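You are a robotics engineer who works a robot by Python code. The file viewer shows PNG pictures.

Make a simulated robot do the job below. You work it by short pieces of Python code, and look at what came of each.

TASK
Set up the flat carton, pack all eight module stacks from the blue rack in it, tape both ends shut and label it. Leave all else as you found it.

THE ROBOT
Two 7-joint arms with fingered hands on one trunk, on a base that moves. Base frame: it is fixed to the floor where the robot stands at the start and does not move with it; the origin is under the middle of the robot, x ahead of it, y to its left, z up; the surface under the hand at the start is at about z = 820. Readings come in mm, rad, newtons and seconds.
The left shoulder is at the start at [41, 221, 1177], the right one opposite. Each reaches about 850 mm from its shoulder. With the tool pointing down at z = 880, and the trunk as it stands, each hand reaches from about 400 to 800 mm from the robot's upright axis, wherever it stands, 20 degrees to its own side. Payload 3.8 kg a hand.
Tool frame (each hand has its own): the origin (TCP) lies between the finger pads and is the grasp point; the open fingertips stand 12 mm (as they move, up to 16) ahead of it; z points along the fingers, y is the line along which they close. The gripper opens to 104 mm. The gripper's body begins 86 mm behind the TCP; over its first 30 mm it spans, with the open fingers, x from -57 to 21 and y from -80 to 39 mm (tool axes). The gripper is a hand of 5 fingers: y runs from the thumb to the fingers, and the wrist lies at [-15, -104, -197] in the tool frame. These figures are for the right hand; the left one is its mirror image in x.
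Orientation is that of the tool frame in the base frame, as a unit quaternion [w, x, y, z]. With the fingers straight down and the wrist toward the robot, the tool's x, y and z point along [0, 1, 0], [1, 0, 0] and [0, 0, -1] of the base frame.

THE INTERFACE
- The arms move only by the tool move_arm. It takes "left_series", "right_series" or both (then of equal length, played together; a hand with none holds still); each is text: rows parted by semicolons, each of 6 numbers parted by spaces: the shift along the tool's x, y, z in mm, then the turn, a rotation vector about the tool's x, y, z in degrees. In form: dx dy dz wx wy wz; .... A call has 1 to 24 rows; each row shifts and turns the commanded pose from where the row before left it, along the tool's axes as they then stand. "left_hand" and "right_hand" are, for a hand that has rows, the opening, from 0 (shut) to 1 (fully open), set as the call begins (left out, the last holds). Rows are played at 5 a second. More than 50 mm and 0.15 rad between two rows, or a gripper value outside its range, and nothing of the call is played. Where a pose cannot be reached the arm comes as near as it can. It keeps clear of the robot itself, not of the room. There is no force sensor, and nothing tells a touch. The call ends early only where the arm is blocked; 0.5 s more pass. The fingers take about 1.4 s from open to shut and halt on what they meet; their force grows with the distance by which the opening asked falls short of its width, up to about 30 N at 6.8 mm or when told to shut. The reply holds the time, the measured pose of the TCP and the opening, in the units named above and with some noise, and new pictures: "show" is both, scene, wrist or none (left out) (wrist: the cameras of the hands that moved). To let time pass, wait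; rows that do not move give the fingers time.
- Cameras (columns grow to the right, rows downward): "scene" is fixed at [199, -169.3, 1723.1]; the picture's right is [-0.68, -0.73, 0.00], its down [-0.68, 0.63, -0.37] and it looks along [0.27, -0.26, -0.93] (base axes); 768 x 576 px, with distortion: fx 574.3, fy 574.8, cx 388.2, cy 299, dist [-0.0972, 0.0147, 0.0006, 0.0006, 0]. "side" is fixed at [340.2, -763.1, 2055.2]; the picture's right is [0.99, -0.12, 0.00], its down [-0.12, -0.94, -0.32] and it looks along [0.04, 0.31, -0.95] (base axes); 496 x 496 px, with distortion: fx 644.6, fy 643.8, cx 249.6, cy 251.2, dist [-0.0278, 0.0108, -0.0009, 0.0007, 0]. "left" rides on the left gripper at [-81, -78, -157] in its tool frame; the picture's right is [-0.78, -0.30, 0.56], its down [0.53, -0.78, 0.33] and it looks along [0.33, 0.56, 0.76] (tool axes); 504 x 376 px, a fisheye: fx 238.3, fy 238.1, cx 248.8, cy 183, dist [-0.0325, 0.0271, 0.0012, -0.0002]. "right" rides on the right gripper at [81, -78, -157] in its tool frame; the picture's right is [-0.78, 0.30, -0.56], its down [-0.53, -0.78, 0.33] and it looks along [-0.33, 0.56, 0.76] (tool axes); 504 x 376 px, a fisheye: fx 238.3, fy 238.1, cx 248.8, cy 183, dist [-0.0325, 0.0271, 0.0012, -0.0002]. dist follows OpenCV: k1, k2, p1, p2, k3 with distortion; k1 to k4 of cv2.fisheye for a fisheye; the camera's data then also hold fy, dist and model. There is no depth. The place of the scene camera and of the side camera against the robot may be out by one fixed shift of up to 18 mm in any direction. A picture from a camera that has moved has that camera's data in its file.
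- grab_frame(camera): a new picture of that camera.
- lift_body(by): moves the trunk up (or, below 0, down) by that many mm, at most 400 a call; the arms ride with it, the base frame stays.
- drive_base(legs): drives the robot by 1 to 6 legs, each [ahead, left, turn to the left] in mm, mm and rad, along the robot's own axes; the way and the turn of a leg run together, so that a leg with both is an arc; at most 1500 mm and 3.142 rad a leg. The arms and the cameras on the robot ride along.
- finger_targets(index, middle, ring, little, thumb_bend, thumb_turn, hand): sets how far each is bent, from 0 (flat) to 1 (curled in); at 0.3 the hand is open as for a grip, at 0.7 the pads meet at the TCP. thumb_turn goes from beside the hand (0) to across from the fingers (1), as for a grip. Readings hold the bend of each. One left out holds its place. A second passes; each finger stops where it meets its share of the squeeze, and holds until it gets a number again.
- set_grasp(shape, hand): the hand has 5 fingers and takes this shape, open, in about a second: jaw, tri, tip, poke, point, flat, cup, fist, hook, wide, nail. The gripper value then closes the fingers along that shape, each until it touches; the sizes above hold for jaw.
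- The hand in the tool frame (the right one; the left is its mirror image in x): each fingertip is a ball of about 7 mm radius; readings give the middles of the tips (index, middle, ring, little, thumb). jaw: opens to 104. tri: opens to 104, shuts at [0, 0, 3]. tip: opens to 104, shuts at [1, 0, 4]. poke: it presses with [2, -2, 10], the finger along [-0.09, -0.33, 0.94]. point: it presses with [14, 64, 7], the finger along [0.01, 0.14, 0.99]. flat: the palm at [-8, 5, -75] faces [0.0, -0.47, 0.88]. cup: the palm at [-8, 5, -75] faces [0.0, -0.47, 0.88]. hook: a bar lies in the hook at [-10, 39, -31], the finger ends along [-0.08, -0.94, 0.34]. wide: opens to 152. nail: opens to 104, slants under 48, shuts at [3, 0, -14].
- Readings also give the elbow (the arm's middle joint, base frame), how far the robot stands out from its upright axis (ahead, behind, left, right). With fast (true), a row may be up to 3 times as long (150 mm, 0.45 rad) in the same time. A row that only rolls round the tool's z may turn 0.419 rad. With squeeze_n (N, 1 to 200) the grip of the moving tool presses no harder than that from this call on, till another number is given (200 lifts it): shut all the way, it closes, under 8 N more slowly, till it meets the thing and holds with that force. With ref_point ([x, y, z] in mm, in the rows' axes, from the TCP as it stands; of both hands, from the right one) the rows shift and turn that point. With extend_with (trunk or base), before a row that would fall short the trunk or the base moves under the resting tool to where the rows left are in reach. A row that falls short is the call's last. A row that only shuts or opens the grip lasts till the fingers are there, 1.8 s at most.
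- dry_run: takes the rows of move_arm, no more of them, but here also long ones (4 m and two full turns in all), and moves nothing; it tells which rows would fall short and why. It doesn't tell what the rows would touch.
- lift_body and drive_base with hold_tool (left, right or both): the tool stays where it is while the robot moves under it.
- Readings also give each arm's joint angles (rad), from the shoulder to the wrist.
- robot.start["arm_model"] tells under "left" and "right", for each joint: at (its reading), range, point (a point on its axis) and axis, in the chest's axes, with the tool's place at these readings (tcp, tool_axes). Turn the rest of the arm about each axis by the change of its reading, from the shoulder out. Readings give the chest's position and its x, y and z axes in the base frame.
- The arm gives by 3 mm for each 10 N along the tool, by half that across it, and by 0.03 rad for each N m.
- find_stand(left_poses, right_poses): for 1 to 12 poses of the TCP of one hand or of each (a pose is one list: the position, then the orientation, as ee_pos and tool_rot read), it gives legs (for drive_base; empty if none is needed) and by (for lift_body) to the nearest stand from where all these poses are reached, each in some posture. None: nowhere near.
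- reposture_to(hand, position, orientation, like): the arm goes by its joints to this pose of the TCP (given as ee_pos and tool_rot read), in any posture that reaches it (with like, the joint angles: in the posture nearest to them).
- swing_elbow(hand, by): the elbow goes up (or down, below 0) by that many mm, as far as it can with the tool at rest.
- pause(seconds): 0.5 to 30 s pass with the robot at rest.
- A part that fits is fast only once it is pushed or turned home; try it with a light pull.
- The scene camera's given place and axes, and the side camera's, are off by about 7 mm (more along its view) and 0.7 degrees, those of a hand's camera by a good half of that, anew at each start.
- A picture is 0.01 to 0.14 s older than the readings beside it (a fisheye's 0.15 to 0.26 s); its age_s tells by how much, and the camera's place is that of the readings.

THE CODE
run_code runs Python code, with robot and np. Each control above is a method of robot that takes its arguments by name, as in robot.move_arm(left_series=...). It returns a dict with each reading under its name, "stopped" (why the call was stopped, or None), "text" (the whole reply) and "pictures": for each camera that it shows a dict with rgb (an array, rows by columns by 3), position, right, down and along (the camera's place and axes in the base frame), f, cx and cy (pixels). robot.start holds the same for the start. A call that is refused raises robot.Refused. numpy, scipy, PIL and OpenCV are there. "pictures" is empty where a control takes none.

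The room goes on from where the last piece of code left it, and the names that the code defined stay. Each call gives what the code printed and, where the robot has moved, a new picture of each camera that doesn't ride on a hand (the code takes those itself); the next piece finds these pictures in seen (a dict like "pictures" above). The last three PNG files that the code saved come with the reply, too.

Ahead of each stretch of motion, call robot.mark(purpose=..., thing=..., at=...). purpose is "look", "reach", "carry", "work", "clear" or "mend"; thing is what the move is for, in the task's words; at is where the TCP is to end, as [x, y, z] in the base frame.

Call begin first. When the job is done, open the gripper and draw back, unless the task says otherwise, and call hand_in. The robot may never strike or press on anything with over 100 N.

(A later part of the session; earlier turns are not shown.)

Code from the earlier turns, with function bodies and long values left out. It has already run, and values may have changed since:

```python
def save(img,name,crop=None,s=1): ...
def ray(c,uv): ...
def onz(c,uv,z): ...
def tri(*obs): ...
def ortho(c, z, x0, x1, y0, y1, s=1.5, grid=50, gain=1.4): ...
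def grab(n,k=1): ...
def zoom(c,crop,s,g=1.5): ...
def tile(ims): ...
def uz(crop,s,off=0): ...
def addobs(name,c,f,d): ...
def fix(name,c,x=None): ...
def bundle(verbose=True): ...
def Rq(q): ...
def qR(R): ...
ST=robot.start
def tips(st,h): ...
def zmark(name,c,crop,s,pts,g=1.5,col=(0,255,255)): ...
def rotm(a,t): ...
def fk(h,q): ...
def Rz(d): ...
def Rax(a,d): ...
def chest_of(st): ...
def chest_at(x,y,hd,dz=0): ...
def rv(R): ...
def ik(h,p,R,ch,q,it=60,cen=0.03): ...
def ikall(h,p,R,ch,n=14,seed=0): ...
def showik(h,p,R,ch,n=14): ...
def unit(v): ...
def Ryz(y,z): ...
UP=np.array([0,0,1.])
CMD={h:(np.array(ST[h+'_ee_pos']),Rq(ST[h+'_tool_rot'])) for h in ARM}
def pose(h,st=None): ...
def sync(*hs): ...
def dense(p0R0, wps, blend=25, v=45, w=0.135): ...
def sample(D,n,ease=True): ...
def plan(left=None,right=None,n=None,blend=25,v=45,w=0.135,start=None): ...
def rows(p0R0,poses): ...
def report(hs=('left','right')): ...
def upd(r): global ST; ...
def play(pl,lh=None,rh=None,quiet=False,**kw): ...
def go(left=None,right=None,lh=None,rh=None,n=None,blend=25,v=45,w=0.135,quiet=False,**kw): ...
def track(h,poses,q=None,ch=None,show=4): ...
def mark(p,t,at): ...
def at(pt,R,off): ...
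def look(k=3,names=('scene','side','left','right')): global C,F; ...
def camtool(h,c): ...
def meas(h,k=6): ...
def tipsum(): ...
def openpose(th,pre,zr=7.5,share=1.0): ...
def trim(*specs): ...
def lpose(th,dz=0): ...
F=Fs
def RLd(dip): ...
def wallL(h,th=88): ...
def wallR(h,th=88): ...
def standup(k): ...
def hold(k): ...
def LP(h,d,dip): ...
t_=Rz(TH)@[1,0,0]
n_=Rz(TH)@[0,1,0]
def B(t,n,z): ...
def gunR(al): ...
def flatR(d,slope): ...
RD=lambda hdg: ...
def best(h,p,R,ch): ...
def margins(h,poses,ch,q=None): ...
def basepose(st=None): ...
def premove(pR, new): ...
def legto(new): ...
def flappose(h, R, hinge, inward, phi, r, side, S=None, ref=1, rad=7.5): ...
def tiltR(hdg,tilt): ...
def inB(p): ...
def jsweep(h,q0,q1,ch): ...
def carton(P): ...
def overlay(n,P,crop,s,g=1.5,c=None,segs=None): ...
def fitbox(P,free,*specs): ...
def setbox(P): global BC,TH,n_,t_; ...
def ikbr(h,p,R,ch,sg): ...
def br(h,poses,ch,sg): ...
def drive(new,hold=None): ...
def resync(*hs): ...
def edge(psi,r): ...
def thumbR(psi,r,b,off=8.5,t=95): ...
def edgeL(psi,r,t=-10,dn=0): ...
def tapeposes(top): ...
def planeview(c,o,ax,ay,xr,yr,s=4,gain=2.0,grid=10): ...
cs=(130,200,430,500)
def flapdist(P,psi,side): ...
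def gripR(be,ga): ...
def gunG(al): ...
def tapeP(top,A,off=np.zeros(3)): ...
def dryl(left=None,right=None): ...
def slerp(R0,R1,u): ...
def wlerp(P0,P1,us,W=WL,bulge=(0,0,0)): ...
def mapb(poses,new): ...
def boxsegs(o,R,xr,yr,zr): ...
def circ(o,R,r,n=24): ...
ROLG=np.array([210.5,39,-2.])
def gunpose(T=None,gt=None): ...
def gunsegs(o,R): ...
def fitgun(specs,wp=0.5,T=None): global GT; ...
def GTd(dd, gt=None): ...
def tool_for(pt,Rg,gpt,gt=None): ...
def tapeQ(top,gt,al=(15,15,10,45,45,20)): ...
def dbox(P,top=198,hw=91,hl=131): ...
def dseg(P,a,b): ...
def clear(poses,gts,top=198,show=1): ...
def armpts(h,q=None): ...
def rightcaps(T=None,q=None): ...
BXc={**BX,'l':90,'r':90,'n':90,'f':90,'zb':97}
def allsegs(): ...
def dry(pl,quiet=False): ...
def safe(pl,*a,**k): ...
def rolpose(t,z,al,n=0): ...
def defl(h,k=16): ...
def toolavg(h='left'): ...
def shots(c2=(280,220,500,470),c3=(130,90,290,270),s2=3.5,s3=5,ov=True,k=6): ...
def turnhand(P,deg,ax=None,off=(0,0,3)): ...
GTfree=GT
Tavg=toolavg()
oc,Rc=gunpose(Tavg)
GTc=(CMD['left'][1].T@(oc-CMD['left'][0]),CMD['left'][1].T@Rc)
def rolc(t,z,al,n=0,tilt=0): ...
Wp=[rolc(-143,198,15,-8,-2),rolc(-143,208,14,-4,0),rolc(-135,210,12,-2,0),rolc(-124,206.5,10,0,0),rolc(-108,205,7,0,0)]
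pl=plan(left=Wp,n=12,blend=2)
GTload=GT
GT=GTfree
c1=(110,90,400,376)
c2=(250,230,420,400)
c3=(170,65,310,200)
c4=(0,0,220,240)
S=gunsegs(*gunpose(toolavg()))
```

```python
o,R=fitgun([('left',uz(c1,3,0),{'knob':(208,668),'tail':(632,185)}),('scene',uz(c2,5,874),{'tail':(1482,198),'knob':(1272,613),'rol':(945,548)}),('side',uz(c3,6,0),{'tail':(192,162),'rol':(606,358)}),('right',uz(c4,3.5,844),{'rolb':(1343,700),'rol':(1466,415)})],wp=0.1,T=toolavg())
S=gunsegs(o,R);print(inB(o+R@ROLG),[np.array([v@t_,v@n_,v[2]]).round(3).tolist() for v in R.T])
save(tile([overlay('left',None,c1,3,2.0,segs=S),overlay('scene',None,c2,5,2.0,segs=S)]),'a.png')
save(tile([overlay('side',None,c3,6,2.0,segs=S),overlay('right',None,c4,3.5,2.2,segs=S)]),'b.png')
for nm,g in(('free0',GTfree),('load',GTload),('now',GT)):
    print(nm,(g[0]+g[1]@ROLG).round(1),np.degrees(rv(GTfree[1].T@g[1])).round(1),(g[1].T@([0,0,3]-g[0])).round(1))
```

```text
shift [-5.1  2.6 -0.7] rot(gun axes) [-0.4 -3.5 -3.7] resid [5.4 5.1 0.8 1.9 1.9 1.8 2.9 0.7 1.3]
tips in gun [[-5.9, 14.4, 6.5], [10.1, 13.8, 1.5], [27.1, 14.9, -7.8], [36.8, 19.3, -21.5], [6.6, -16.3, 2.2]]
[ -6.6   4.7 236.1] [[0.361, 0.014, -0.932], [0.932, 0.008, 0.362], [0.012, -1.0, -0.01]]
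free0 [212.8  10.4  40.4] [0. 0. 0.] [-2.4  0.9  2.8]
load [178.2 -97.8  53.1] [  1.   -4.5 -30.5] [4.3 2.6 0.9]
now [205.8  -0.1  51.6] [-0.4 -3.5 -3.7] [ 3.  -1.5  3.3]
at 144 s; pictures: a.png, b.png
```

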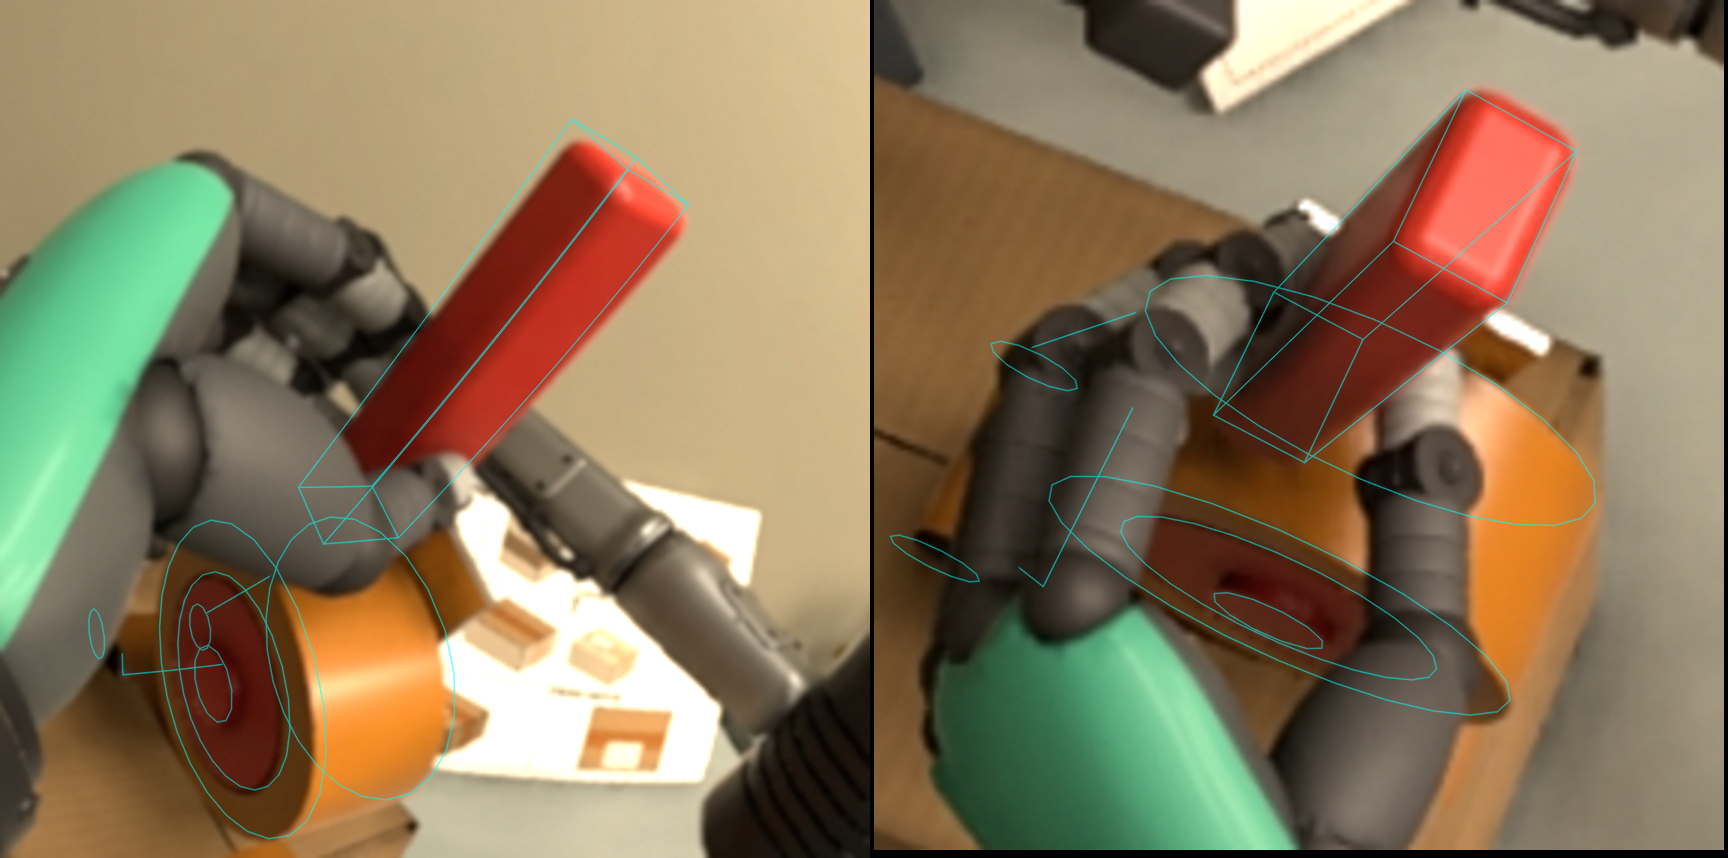

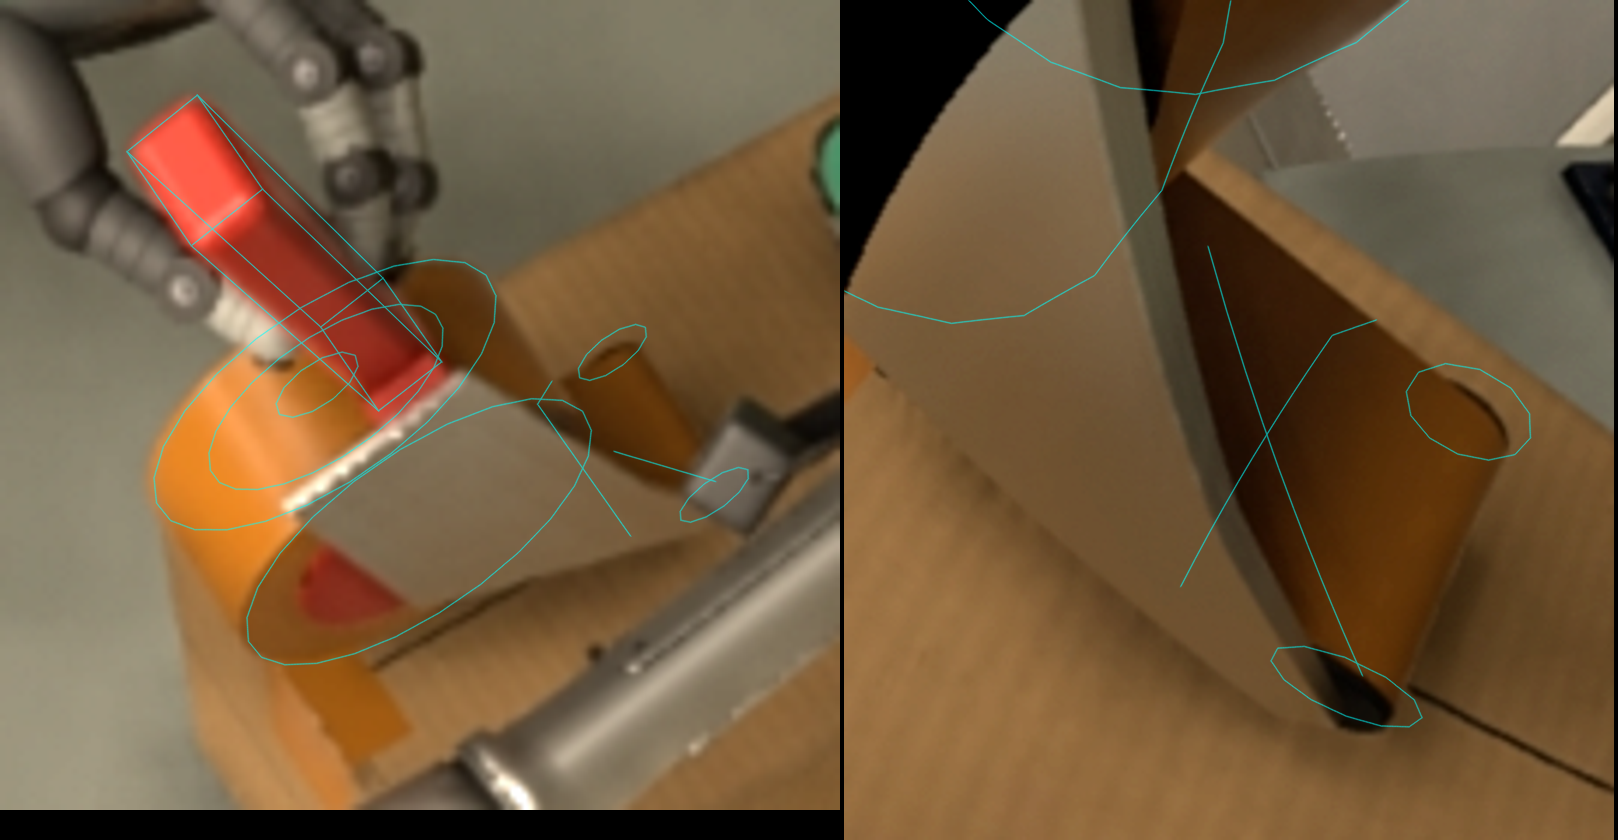

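```python
def twist(gt,deg):
    R=gt[1]@Rax([0,0,1],-deg);pv=gt[1].T@([0,0,3]-gt[0]);return (gt[0]+gt[1]@pv-R@pv,R)
GTnow=GT;GTfree=twist(GTnow,-3)
def rolf(t,z,al,n=0): return tool_for(B(t,n,z),gunR(al),ROLG,GTfree)
Wp=[rolf(-70,238,0,3),rolf(-150,234,20,3),rolf(-160,196,20,3),rolf(-157,150,16,3)]
Pp=rolc(-143,149,16.5,2,0)
print(inB(Wp[-1][0]),inB(Pp[0]),np.degrees(rv(Pp[1]@Wp[-1][1].T))@np.c_[t_,n_,UP])
pl=plan(left=Wp,blend=8,n=13)
clear(pl['left'],[GTfree]*99,show=2)
pl2=plan(left=[Pp],n=6,start={'left':Wp[-1]})
dry({'left':pl['left']+pl2['left']})
W3=[rolc(-143,165,22,1),rolc(-143,183,30,0),rolc(-143,197,35,0),rolc(-139.5,205.5,35),rolc(-131,209,35),rolc(-35,209,35)]
pl3=plan(left=W3,n=5,start={'left':Pp},blend=1);dry({'left':pl['left']+pl2['left']+W3})
clear(W3,[GTc]*99)
```

```text
[-138.5    0.6  361.3] [-117.8    1.3  359.8] [  0.9 -31.1   0.3]
0 rol [ -3.   5. 242.] gz.z -0.01 table 230 box 32 handbox 164 rightarm gun 20 hand 69 ymax -184
2 rol [-31.   4. 237.] gz.z -0.01 table 225 box 27 handbox 176 rightarm gun 26 hand 72 ymax -196
4 rol [-63.   3. 237.] gz.z -0.00 table 225 box 27 handbox 189 rightarm gun 35 hand 76 ymax -209
6 rol [-100.    3.  233.] gz.z 0.00 table 222 box 24 handbox 194 rightarm gun 41 hand 78 ymax -224
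8 rol [-139.    3.  233.] gz.z 0.00 table 222 box 25 handbox 189 rightarm gun 40 hand 79 ymax -239
10 rol [-160.    3.  191.] gz.z 0.00 table 180 box 17 handbox 145 rightarm gun 28 hand 67 ymax -246
12 rol [-157.    3.  150.] gz.z 0.00 table 138 box 14 handbox 106 rightarm gun 29 hand 60 ymax -247
dry n=19: every row is in reach
dry n=25: every row is in reach
0 rol [-143.    1.  165.] gz.z 0.00 table 154 box 1 handbox 116 rightarm gun 37 hand 56 ymax -239
1 rol [-143.    0.  183.] gz.z 0.00 table 171 box 1 handbox 128 rightarm gun 23 hand 51 ymax -231
2 rol [-143.    0.  197.] gz.z 0.00 table 185 box 2 handbox 136 rightarm gun 16 hand 52 ymax -222
3 rol [-140.    0.  206.] gz.z 0.00 table 194 box 1 handbox 145 rightarm gun 19 hand 52 ymax -220
4 rol [-131.    0.  209.] gz.z 0.00 table 197 box -1 handbox 148 rightarm gun 19 hand 52 ymax -217
5 rol [-35.   0. 209.] gz.z 0.00 table 197 box -1 handbox 148 rightarm gun -9 hand 3 ymax -178
at 144 s; pictures: scene, side
```

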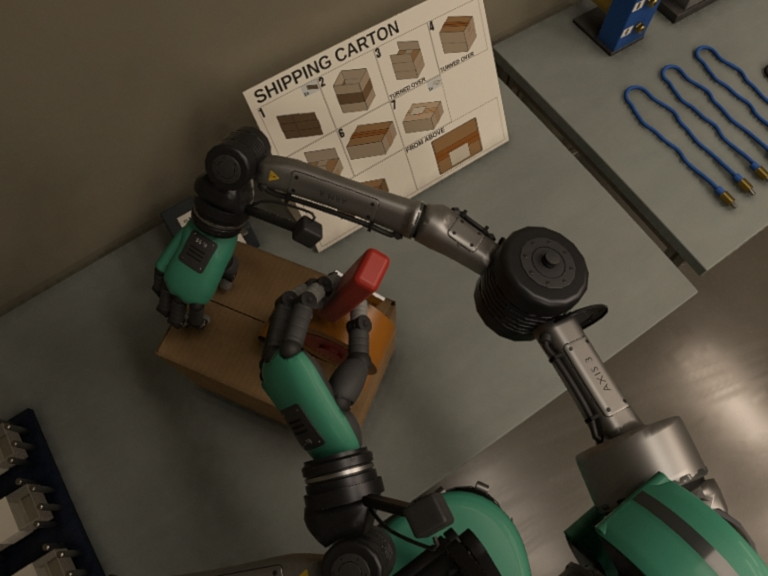

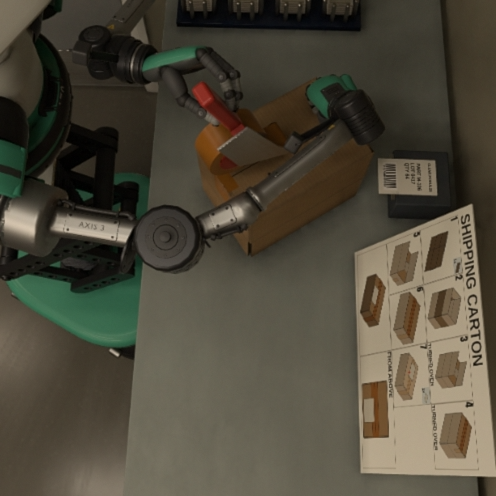

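```python
mark('mend','press a new tape end on the near end wall',Pp[0])
safe({'left':pl['left']+pl2['left']})
go(left=[CMD['left']],quiet=True)
defl('left');defl('right');print(ST['left_fingertips'],ST['left_width'])
GT=GTload
look(8);S=gunsegs(*gunpose(toolavg()))
c1=(110,90,400,376);c2=(290,235,470,420);c3=(145,65,265,225)
save(tile([overlay('left',None,c1,3,2.0,segs=S),overlay('scene',None,c2,4.6,2.0,segs=S)]),'a.png')
save(tile([overlay('side',None,c3,5.5,2.0,segs=S),zoom(F['scene'],(355,365,405,410),12,2.6)]),'b.png')
```

```text
left tcp [ 368.3 -265.9 1179.9] err [-1.9 -2.5 -0.4] rot [-0.5  1.1 -0.2] w 13.5 q [1.48, 0.41, -1.44, 2.42, -0.11, -1.61, 2.5]
left give mm(t,n,z) [-2.3 -1.5 -1.9] deg about(t,n,z) [ 0.1  1.7 -0.2]
right give mm(t,n,z) [0.2 1.9 3. ] deg about(t,n,z) [ 0.1 -0.1  0. ]
[[-5.8, 19.8, 4.9], [11.2, 9.2, 2.6], [25.9, 6.0, -2.1], [41.9, 12.1, -11.8], [-10.0, -13.4, 1.6]] 13.6
at 149 s; pictures: scene, side, a.png, b.png
```

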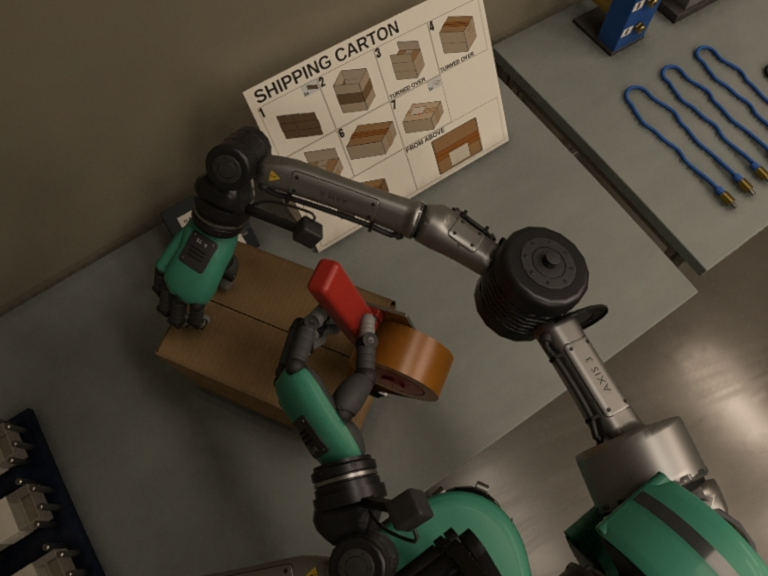

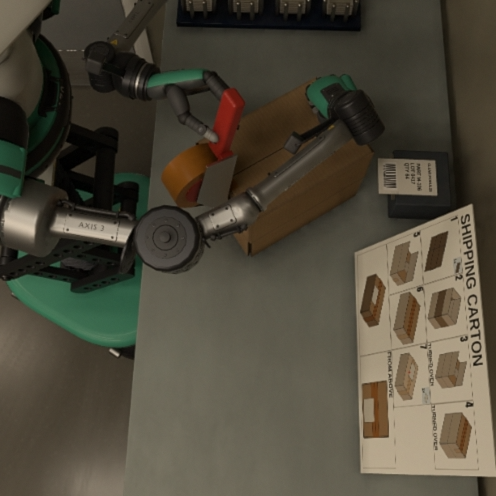

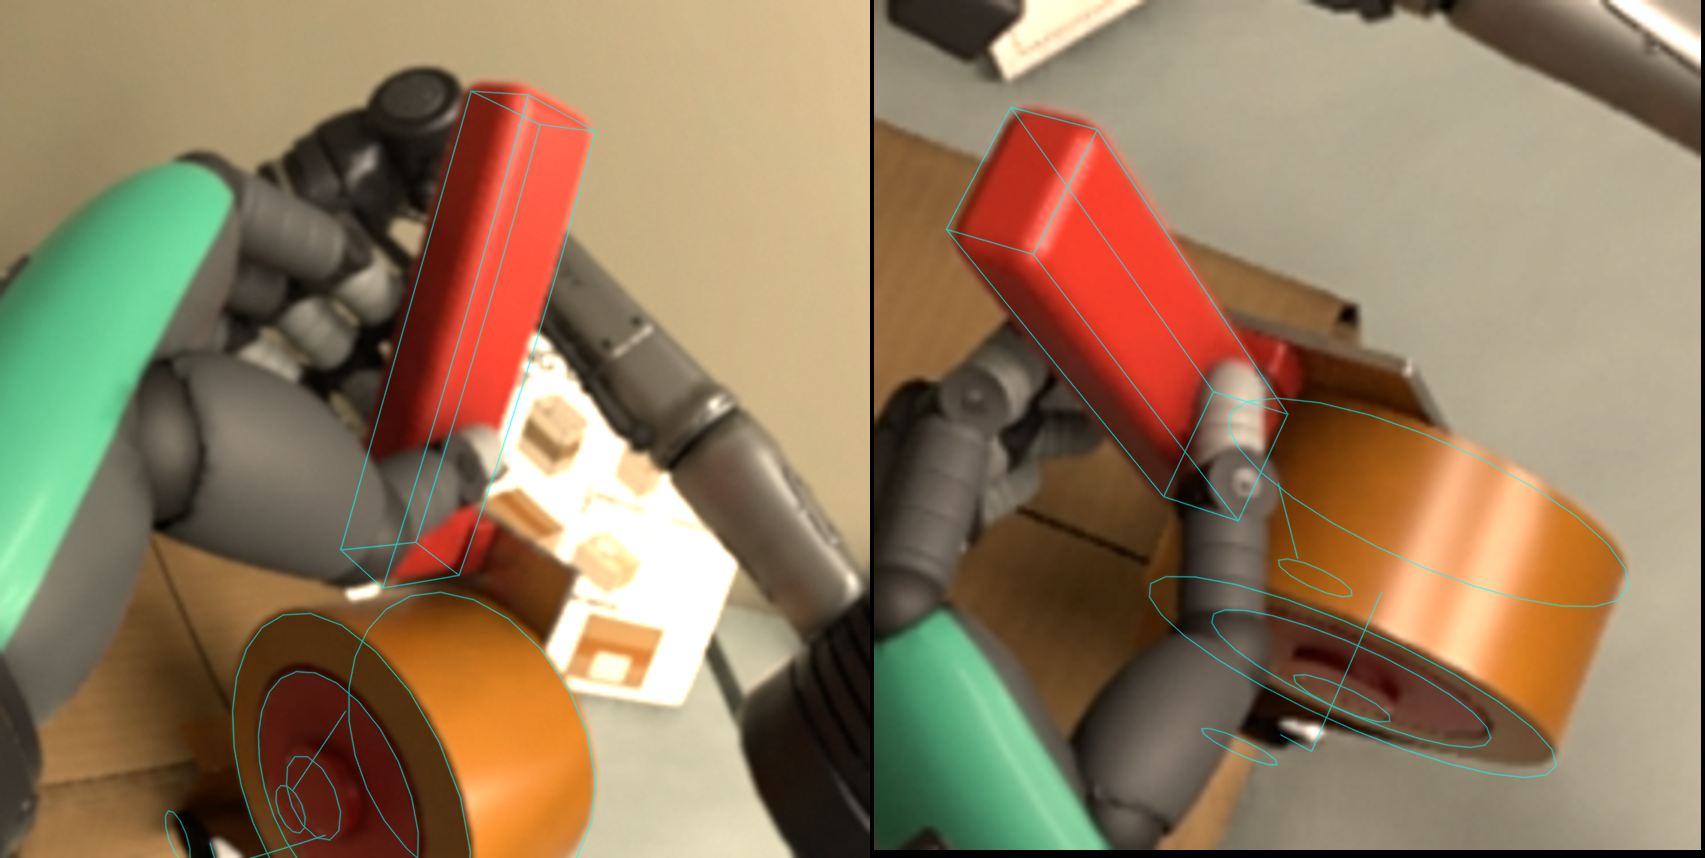

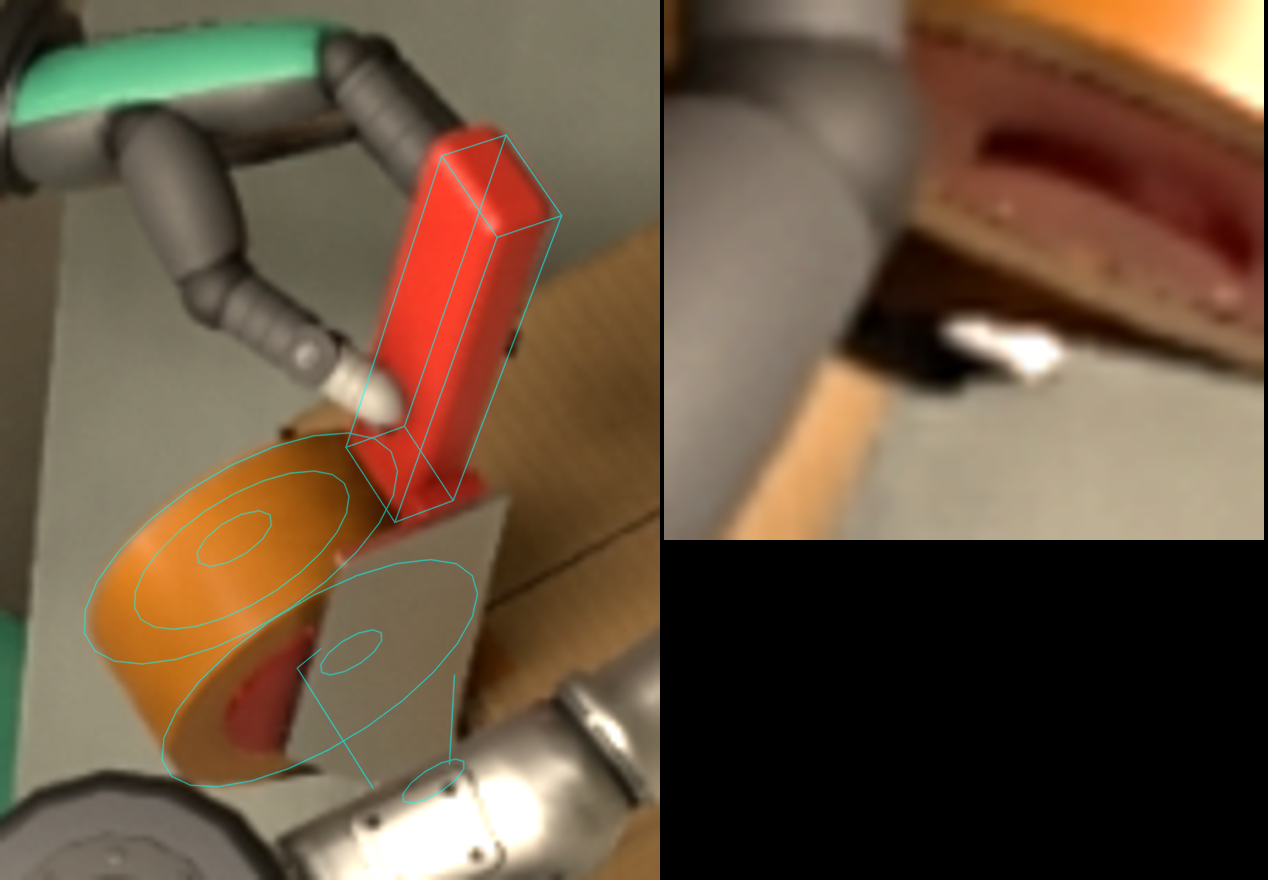

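```python
Pq=turnhand((Pp[0]-3*t_,Pp[1]),-5)
mark('work','press the tape end on the near end wall',Pq[0])
safe(plan(left=[Pq],n=3))
go(left=[CMD['left']],quiet=True)
defl('left');defl('right');print(ST['left_fingertips'],ST['left_width'])
look(8);S=gunsegs(*gunpose(toolavg()))
save(tile([overlay('left',None,c1,3,2.0,segs=S),overlay('scene',None,c2,4.6,2.0,segs=S)]),'a.png')
save(tile([overlay('side',None,c3,5.5,2.0,segs=S),zoom(F['scene'],(355,365,405,410),12,2.6)]),'b.png')
```

```text
left tcp [ 365.8 -266.1 1180.3] err [-1.6 -1.5  0. ] rot [-0.7  1.5 -0.2] w 14.0 q [1.49, 0.41, -1.48, 2.42, -0.17, -1.61, 2.46]
left give mm(t,n,z) [-3.3 -0.3 -1.3] deg about(t,n,z) [-0.   1.7 -0.2]
right give mm(t,n,z) [1.2 1.1 2. ] deg about(t,n,z) [ 0.1 -0.1 -0. ]
[[-4.8, 20.1, 4.8], [11.2, 9.2, 2.6], [25.9, 6.0, -2.1], [41.9, 12.1, -11.8], [-10.0, -13.4, 1.6]] 13.9
at 150 s; pictures: scene, side, a.png, b.png
```

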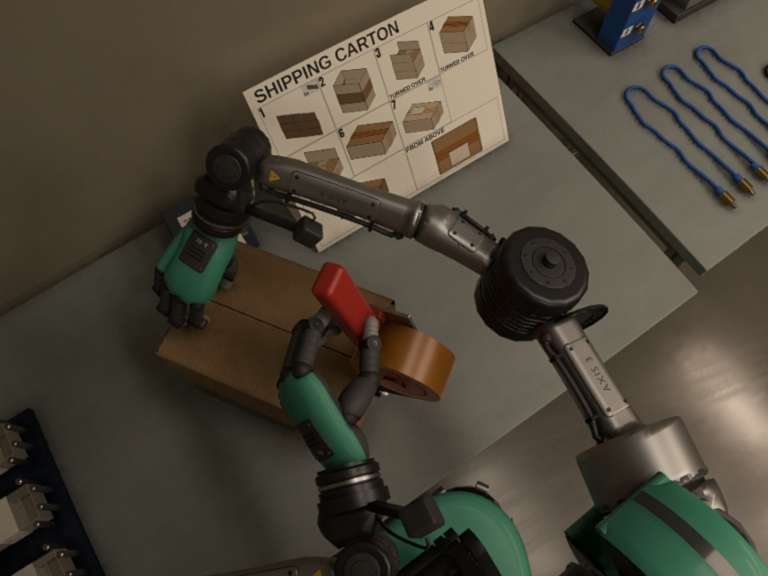

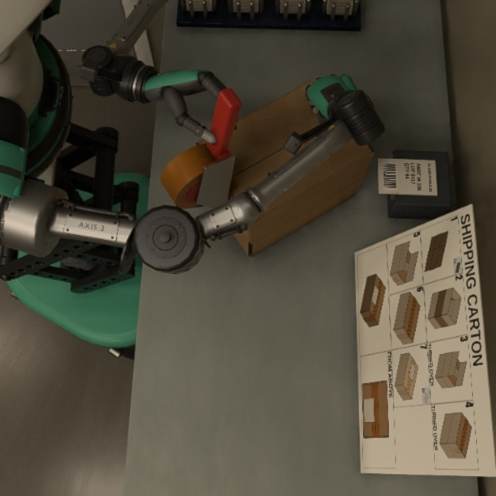

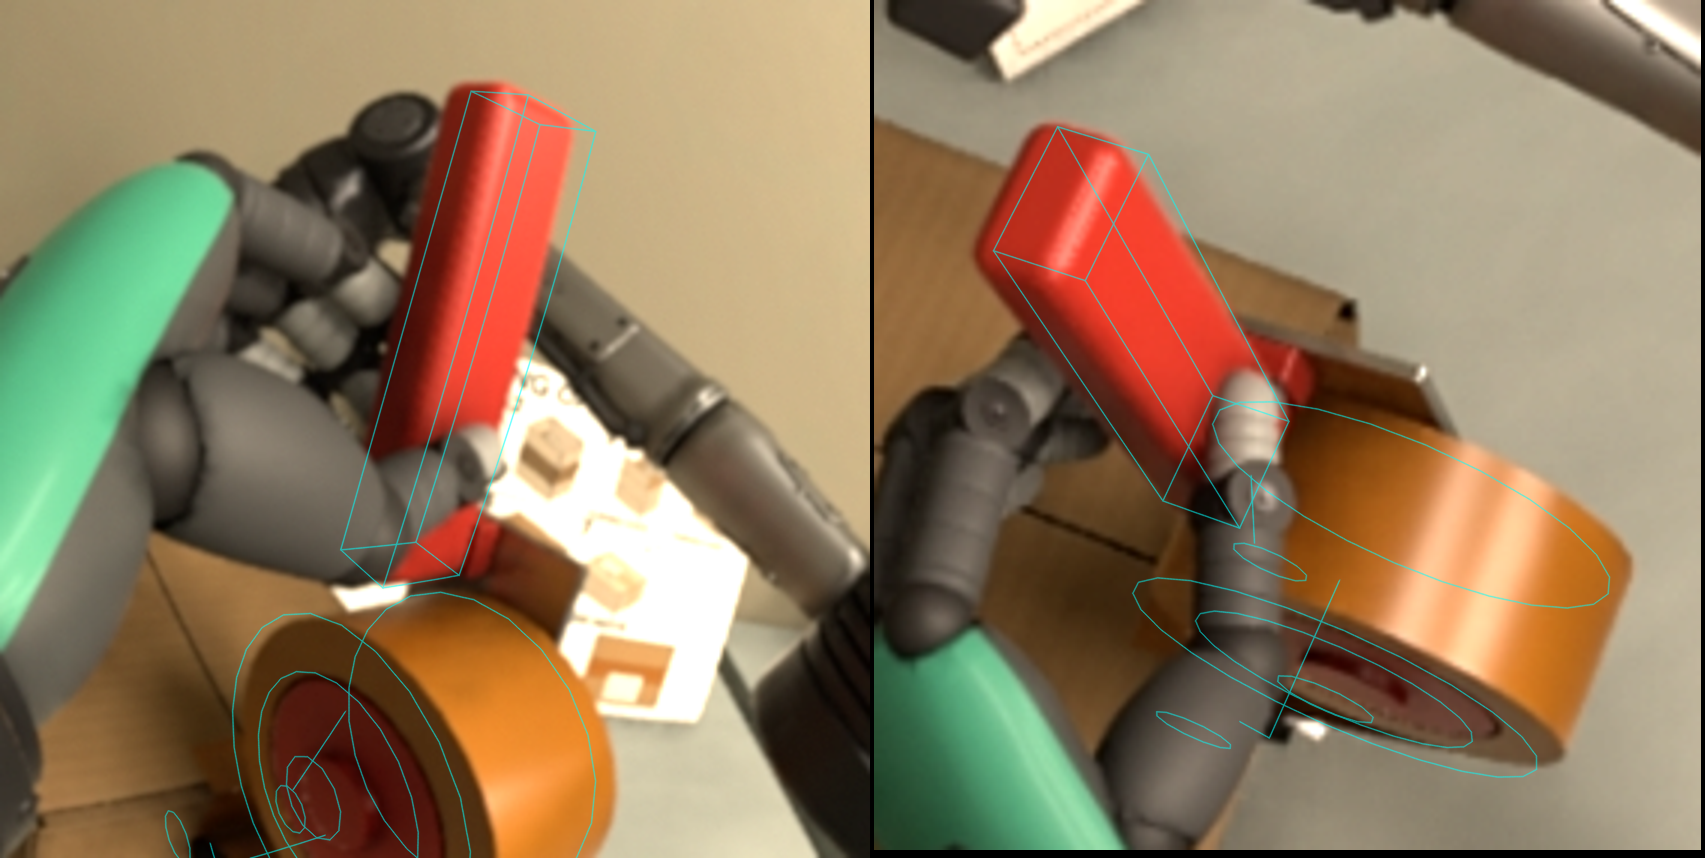

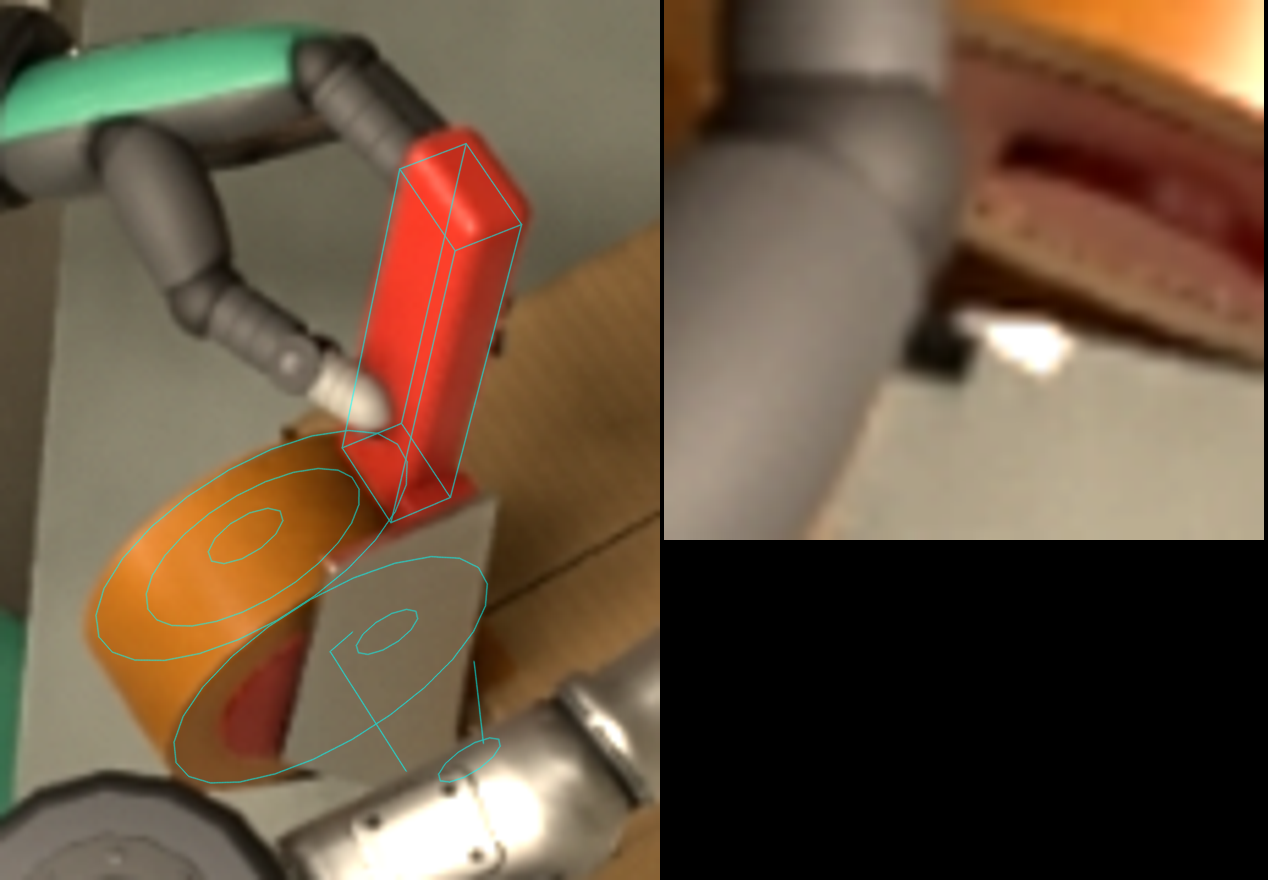

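```python
GT=twist(GTload,3.5)
o,R=fitgun([('left',uz(c1,3,0),{'knob':(324,800),'tail':(510,110)}),('scene',uz(c2,4.6,874),{'tail':(1056,198),'knob':(1350,688)}),('side',uz(c3,5.5,0),{'tail':(467,178)})],wp=0.4,T=toolavg())
GTload=GT;print(inB(o+R@ROLG),[np.array([v@t_,v@n_,v[2]]).round(3).tolist() for v in R.T])
GTc=(CMD['left'][1].T@(o-CMD['left'][0]),CMD['left'][1].T@R)
b0=inB(o+R@ROLG);tw=b0[0]
W3=[rolc(tw,165,21,b0[1]*.5+1),rolc(tw,182,29,1),rolc(tw,191,33,1)]
mark('work','roll the tape up the near end wall',W3[-1][0])
safe(plan(left=W3,n=8,blend=2))
go(left=[CMD['left']],quiet=True)
defl('left');defl('right');print(ST['left_fingertips'],ST['left_width'])
look(8);S=gunsegs(*gunpose(toolavg()))
c2=(235,215,450,420);c3=(160,45,310,225)
save(tile([overlay('left',None,c1,3,2.0,segs=S),overlay('scene',None,c2,4.2,2.0,segs=S)]),'a.png')
save(tile([overlay('side',None,c3,5,2.0,segs=S),zoom(F['scene'],(345,355,405,410),12,2.6)]),'b.png')
```

```text
shift [0.1 0.4 0.3] rot(gun axes) [ 1.2 -2.   1. ] resid [1.7 1.8 2.6 1.9 1.7]
tips in gun [[-13.4, 15.7, 4.7], [4.6, 17.0, -2.7], [16.1, 23.0, -11.8], [21.1, 35.9, -25.7], [3.8, -13.6, 2.1]]
[-138.    -8.   148.7] [[-0.242, -0.036, -0.97], [0.97, -0.025, -0.241], [-0.015, -0.999, 0.041]]
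left tcp [ 426.4 -239.4 1205.2] err [-2.8 -2.6 -0.5] rot [-0.6  1.6 -0. ] w 13.7 q [1.45, 0.52, -1.18, 2.33, 0.27, -1.46, 2.48]
left give mm(t,n,z) [-3.6 -1.1 -2.3] deg about(t,n,z) [0.1 1.7 0. ]
right give mm(t,n,z) [1.4 1.2 2. ] deg about(t,n,z) [ 0.1 -0.1 -0.1]
[[-4.8, 20.1, 3.7], [10.5, 10.6, 2.7], [25.9, 6.0, -2.1], [41.9, 12.1, -11.8], [-10.0, -13.4, 1.6]] 13.7
at 152 s; pictures: scene, side, a.png, b.png
```

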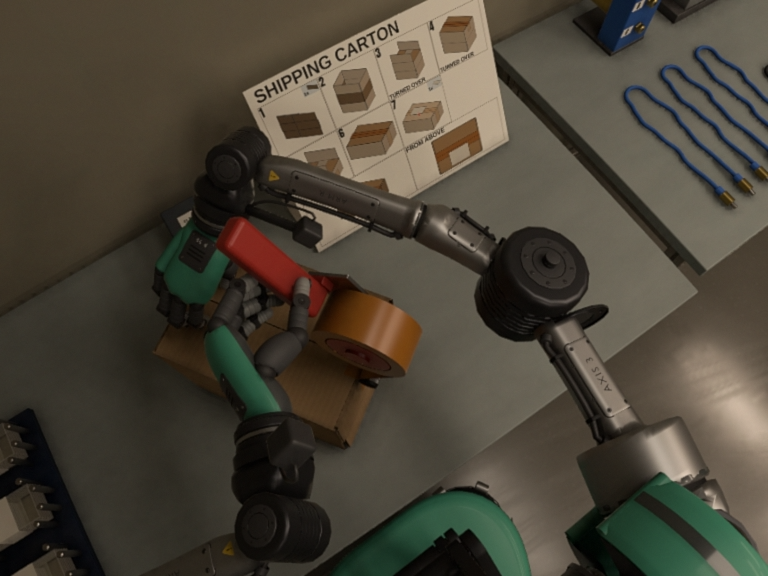

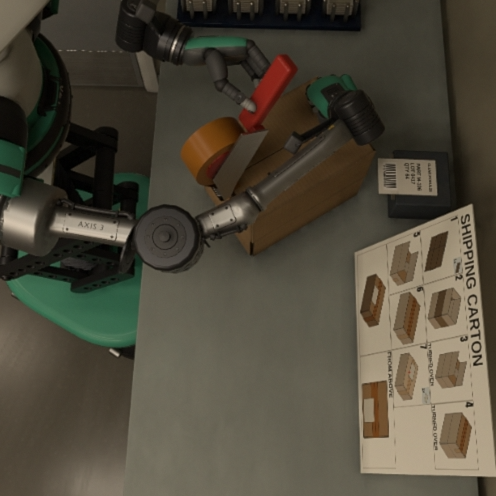

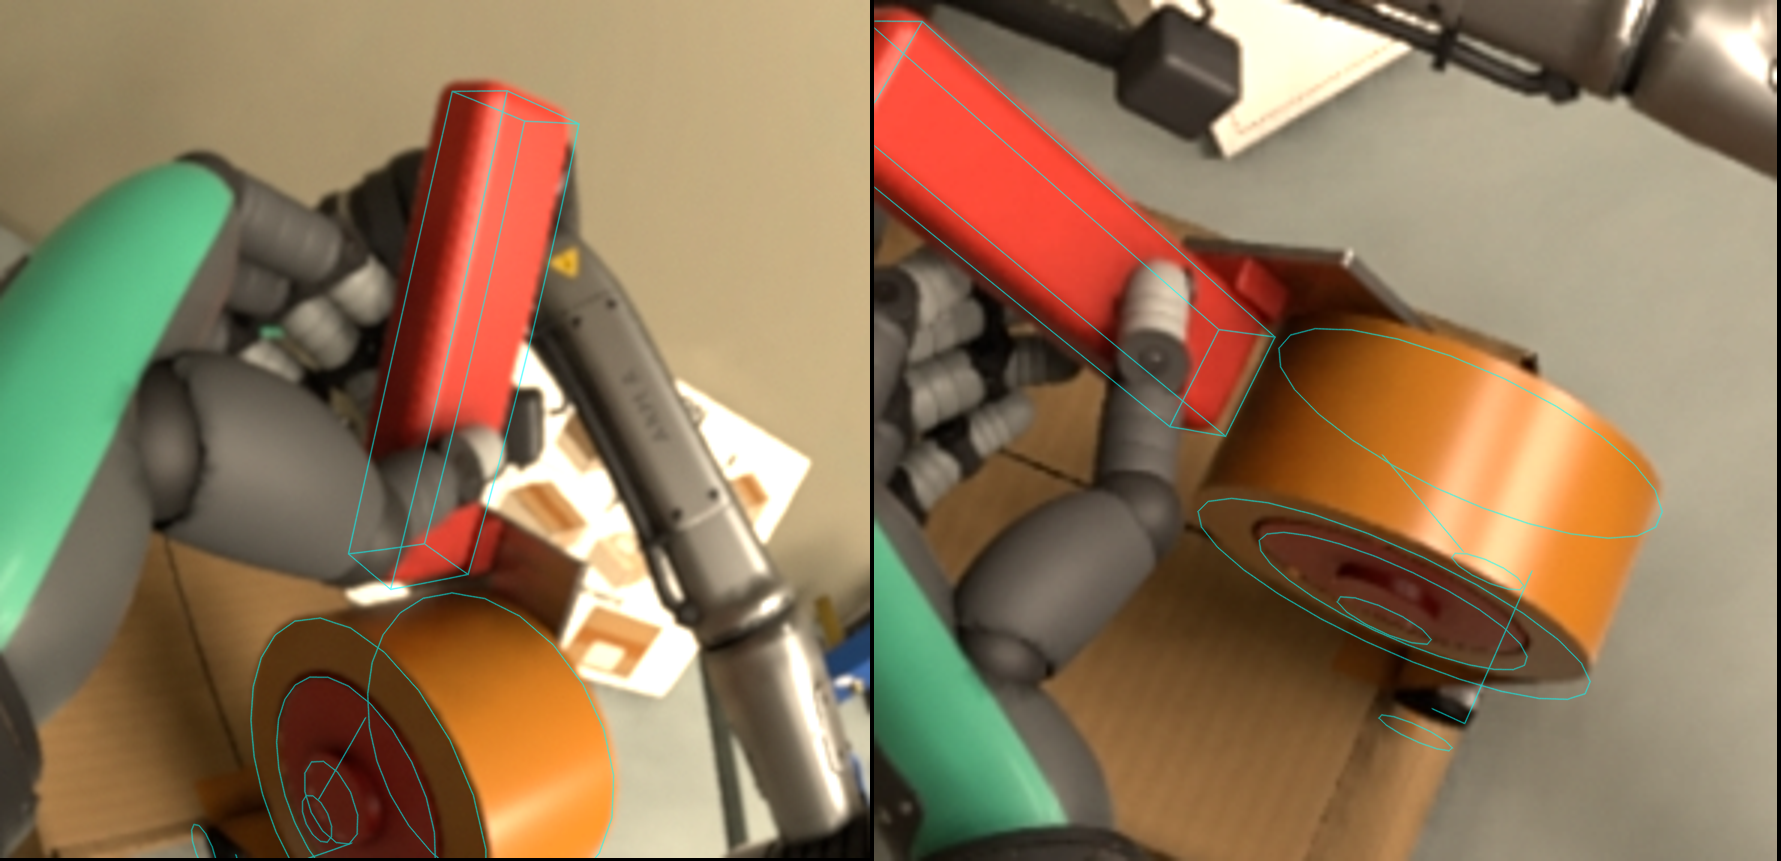

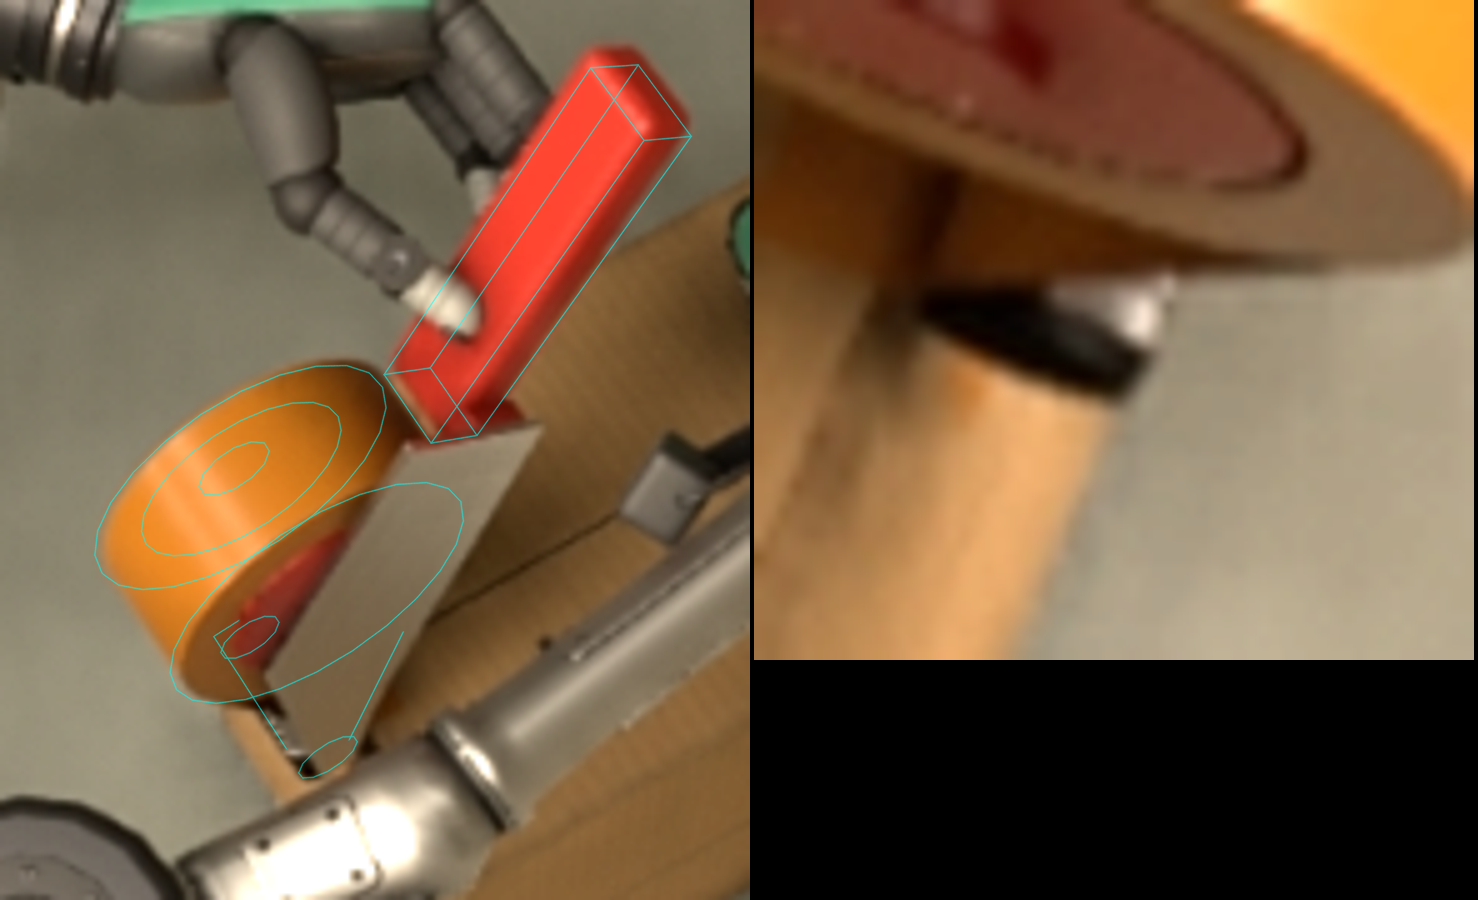

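```python
save(tile([overlay('scene',BXc,cs,2.8),overlay('side',BXc,(170,60,400,270),4,1.8)]),'a.png')
save(overlay('right',BXc,(0,0,504,376),2.4,1.8),'b.png')
print([inB(x).round(1) for x in tips(ST,'right')])
```

```text
[array([ 86. ,  29.6, 201.9]), array([102.2,  30. , 205.2]), array([117.3,  31.2, 210.9]), array([129.4,  26.7, 226.4]), array([ 84.3, -24.8, 203.6])]
at 152 s; pictures: a.png, b.png
```

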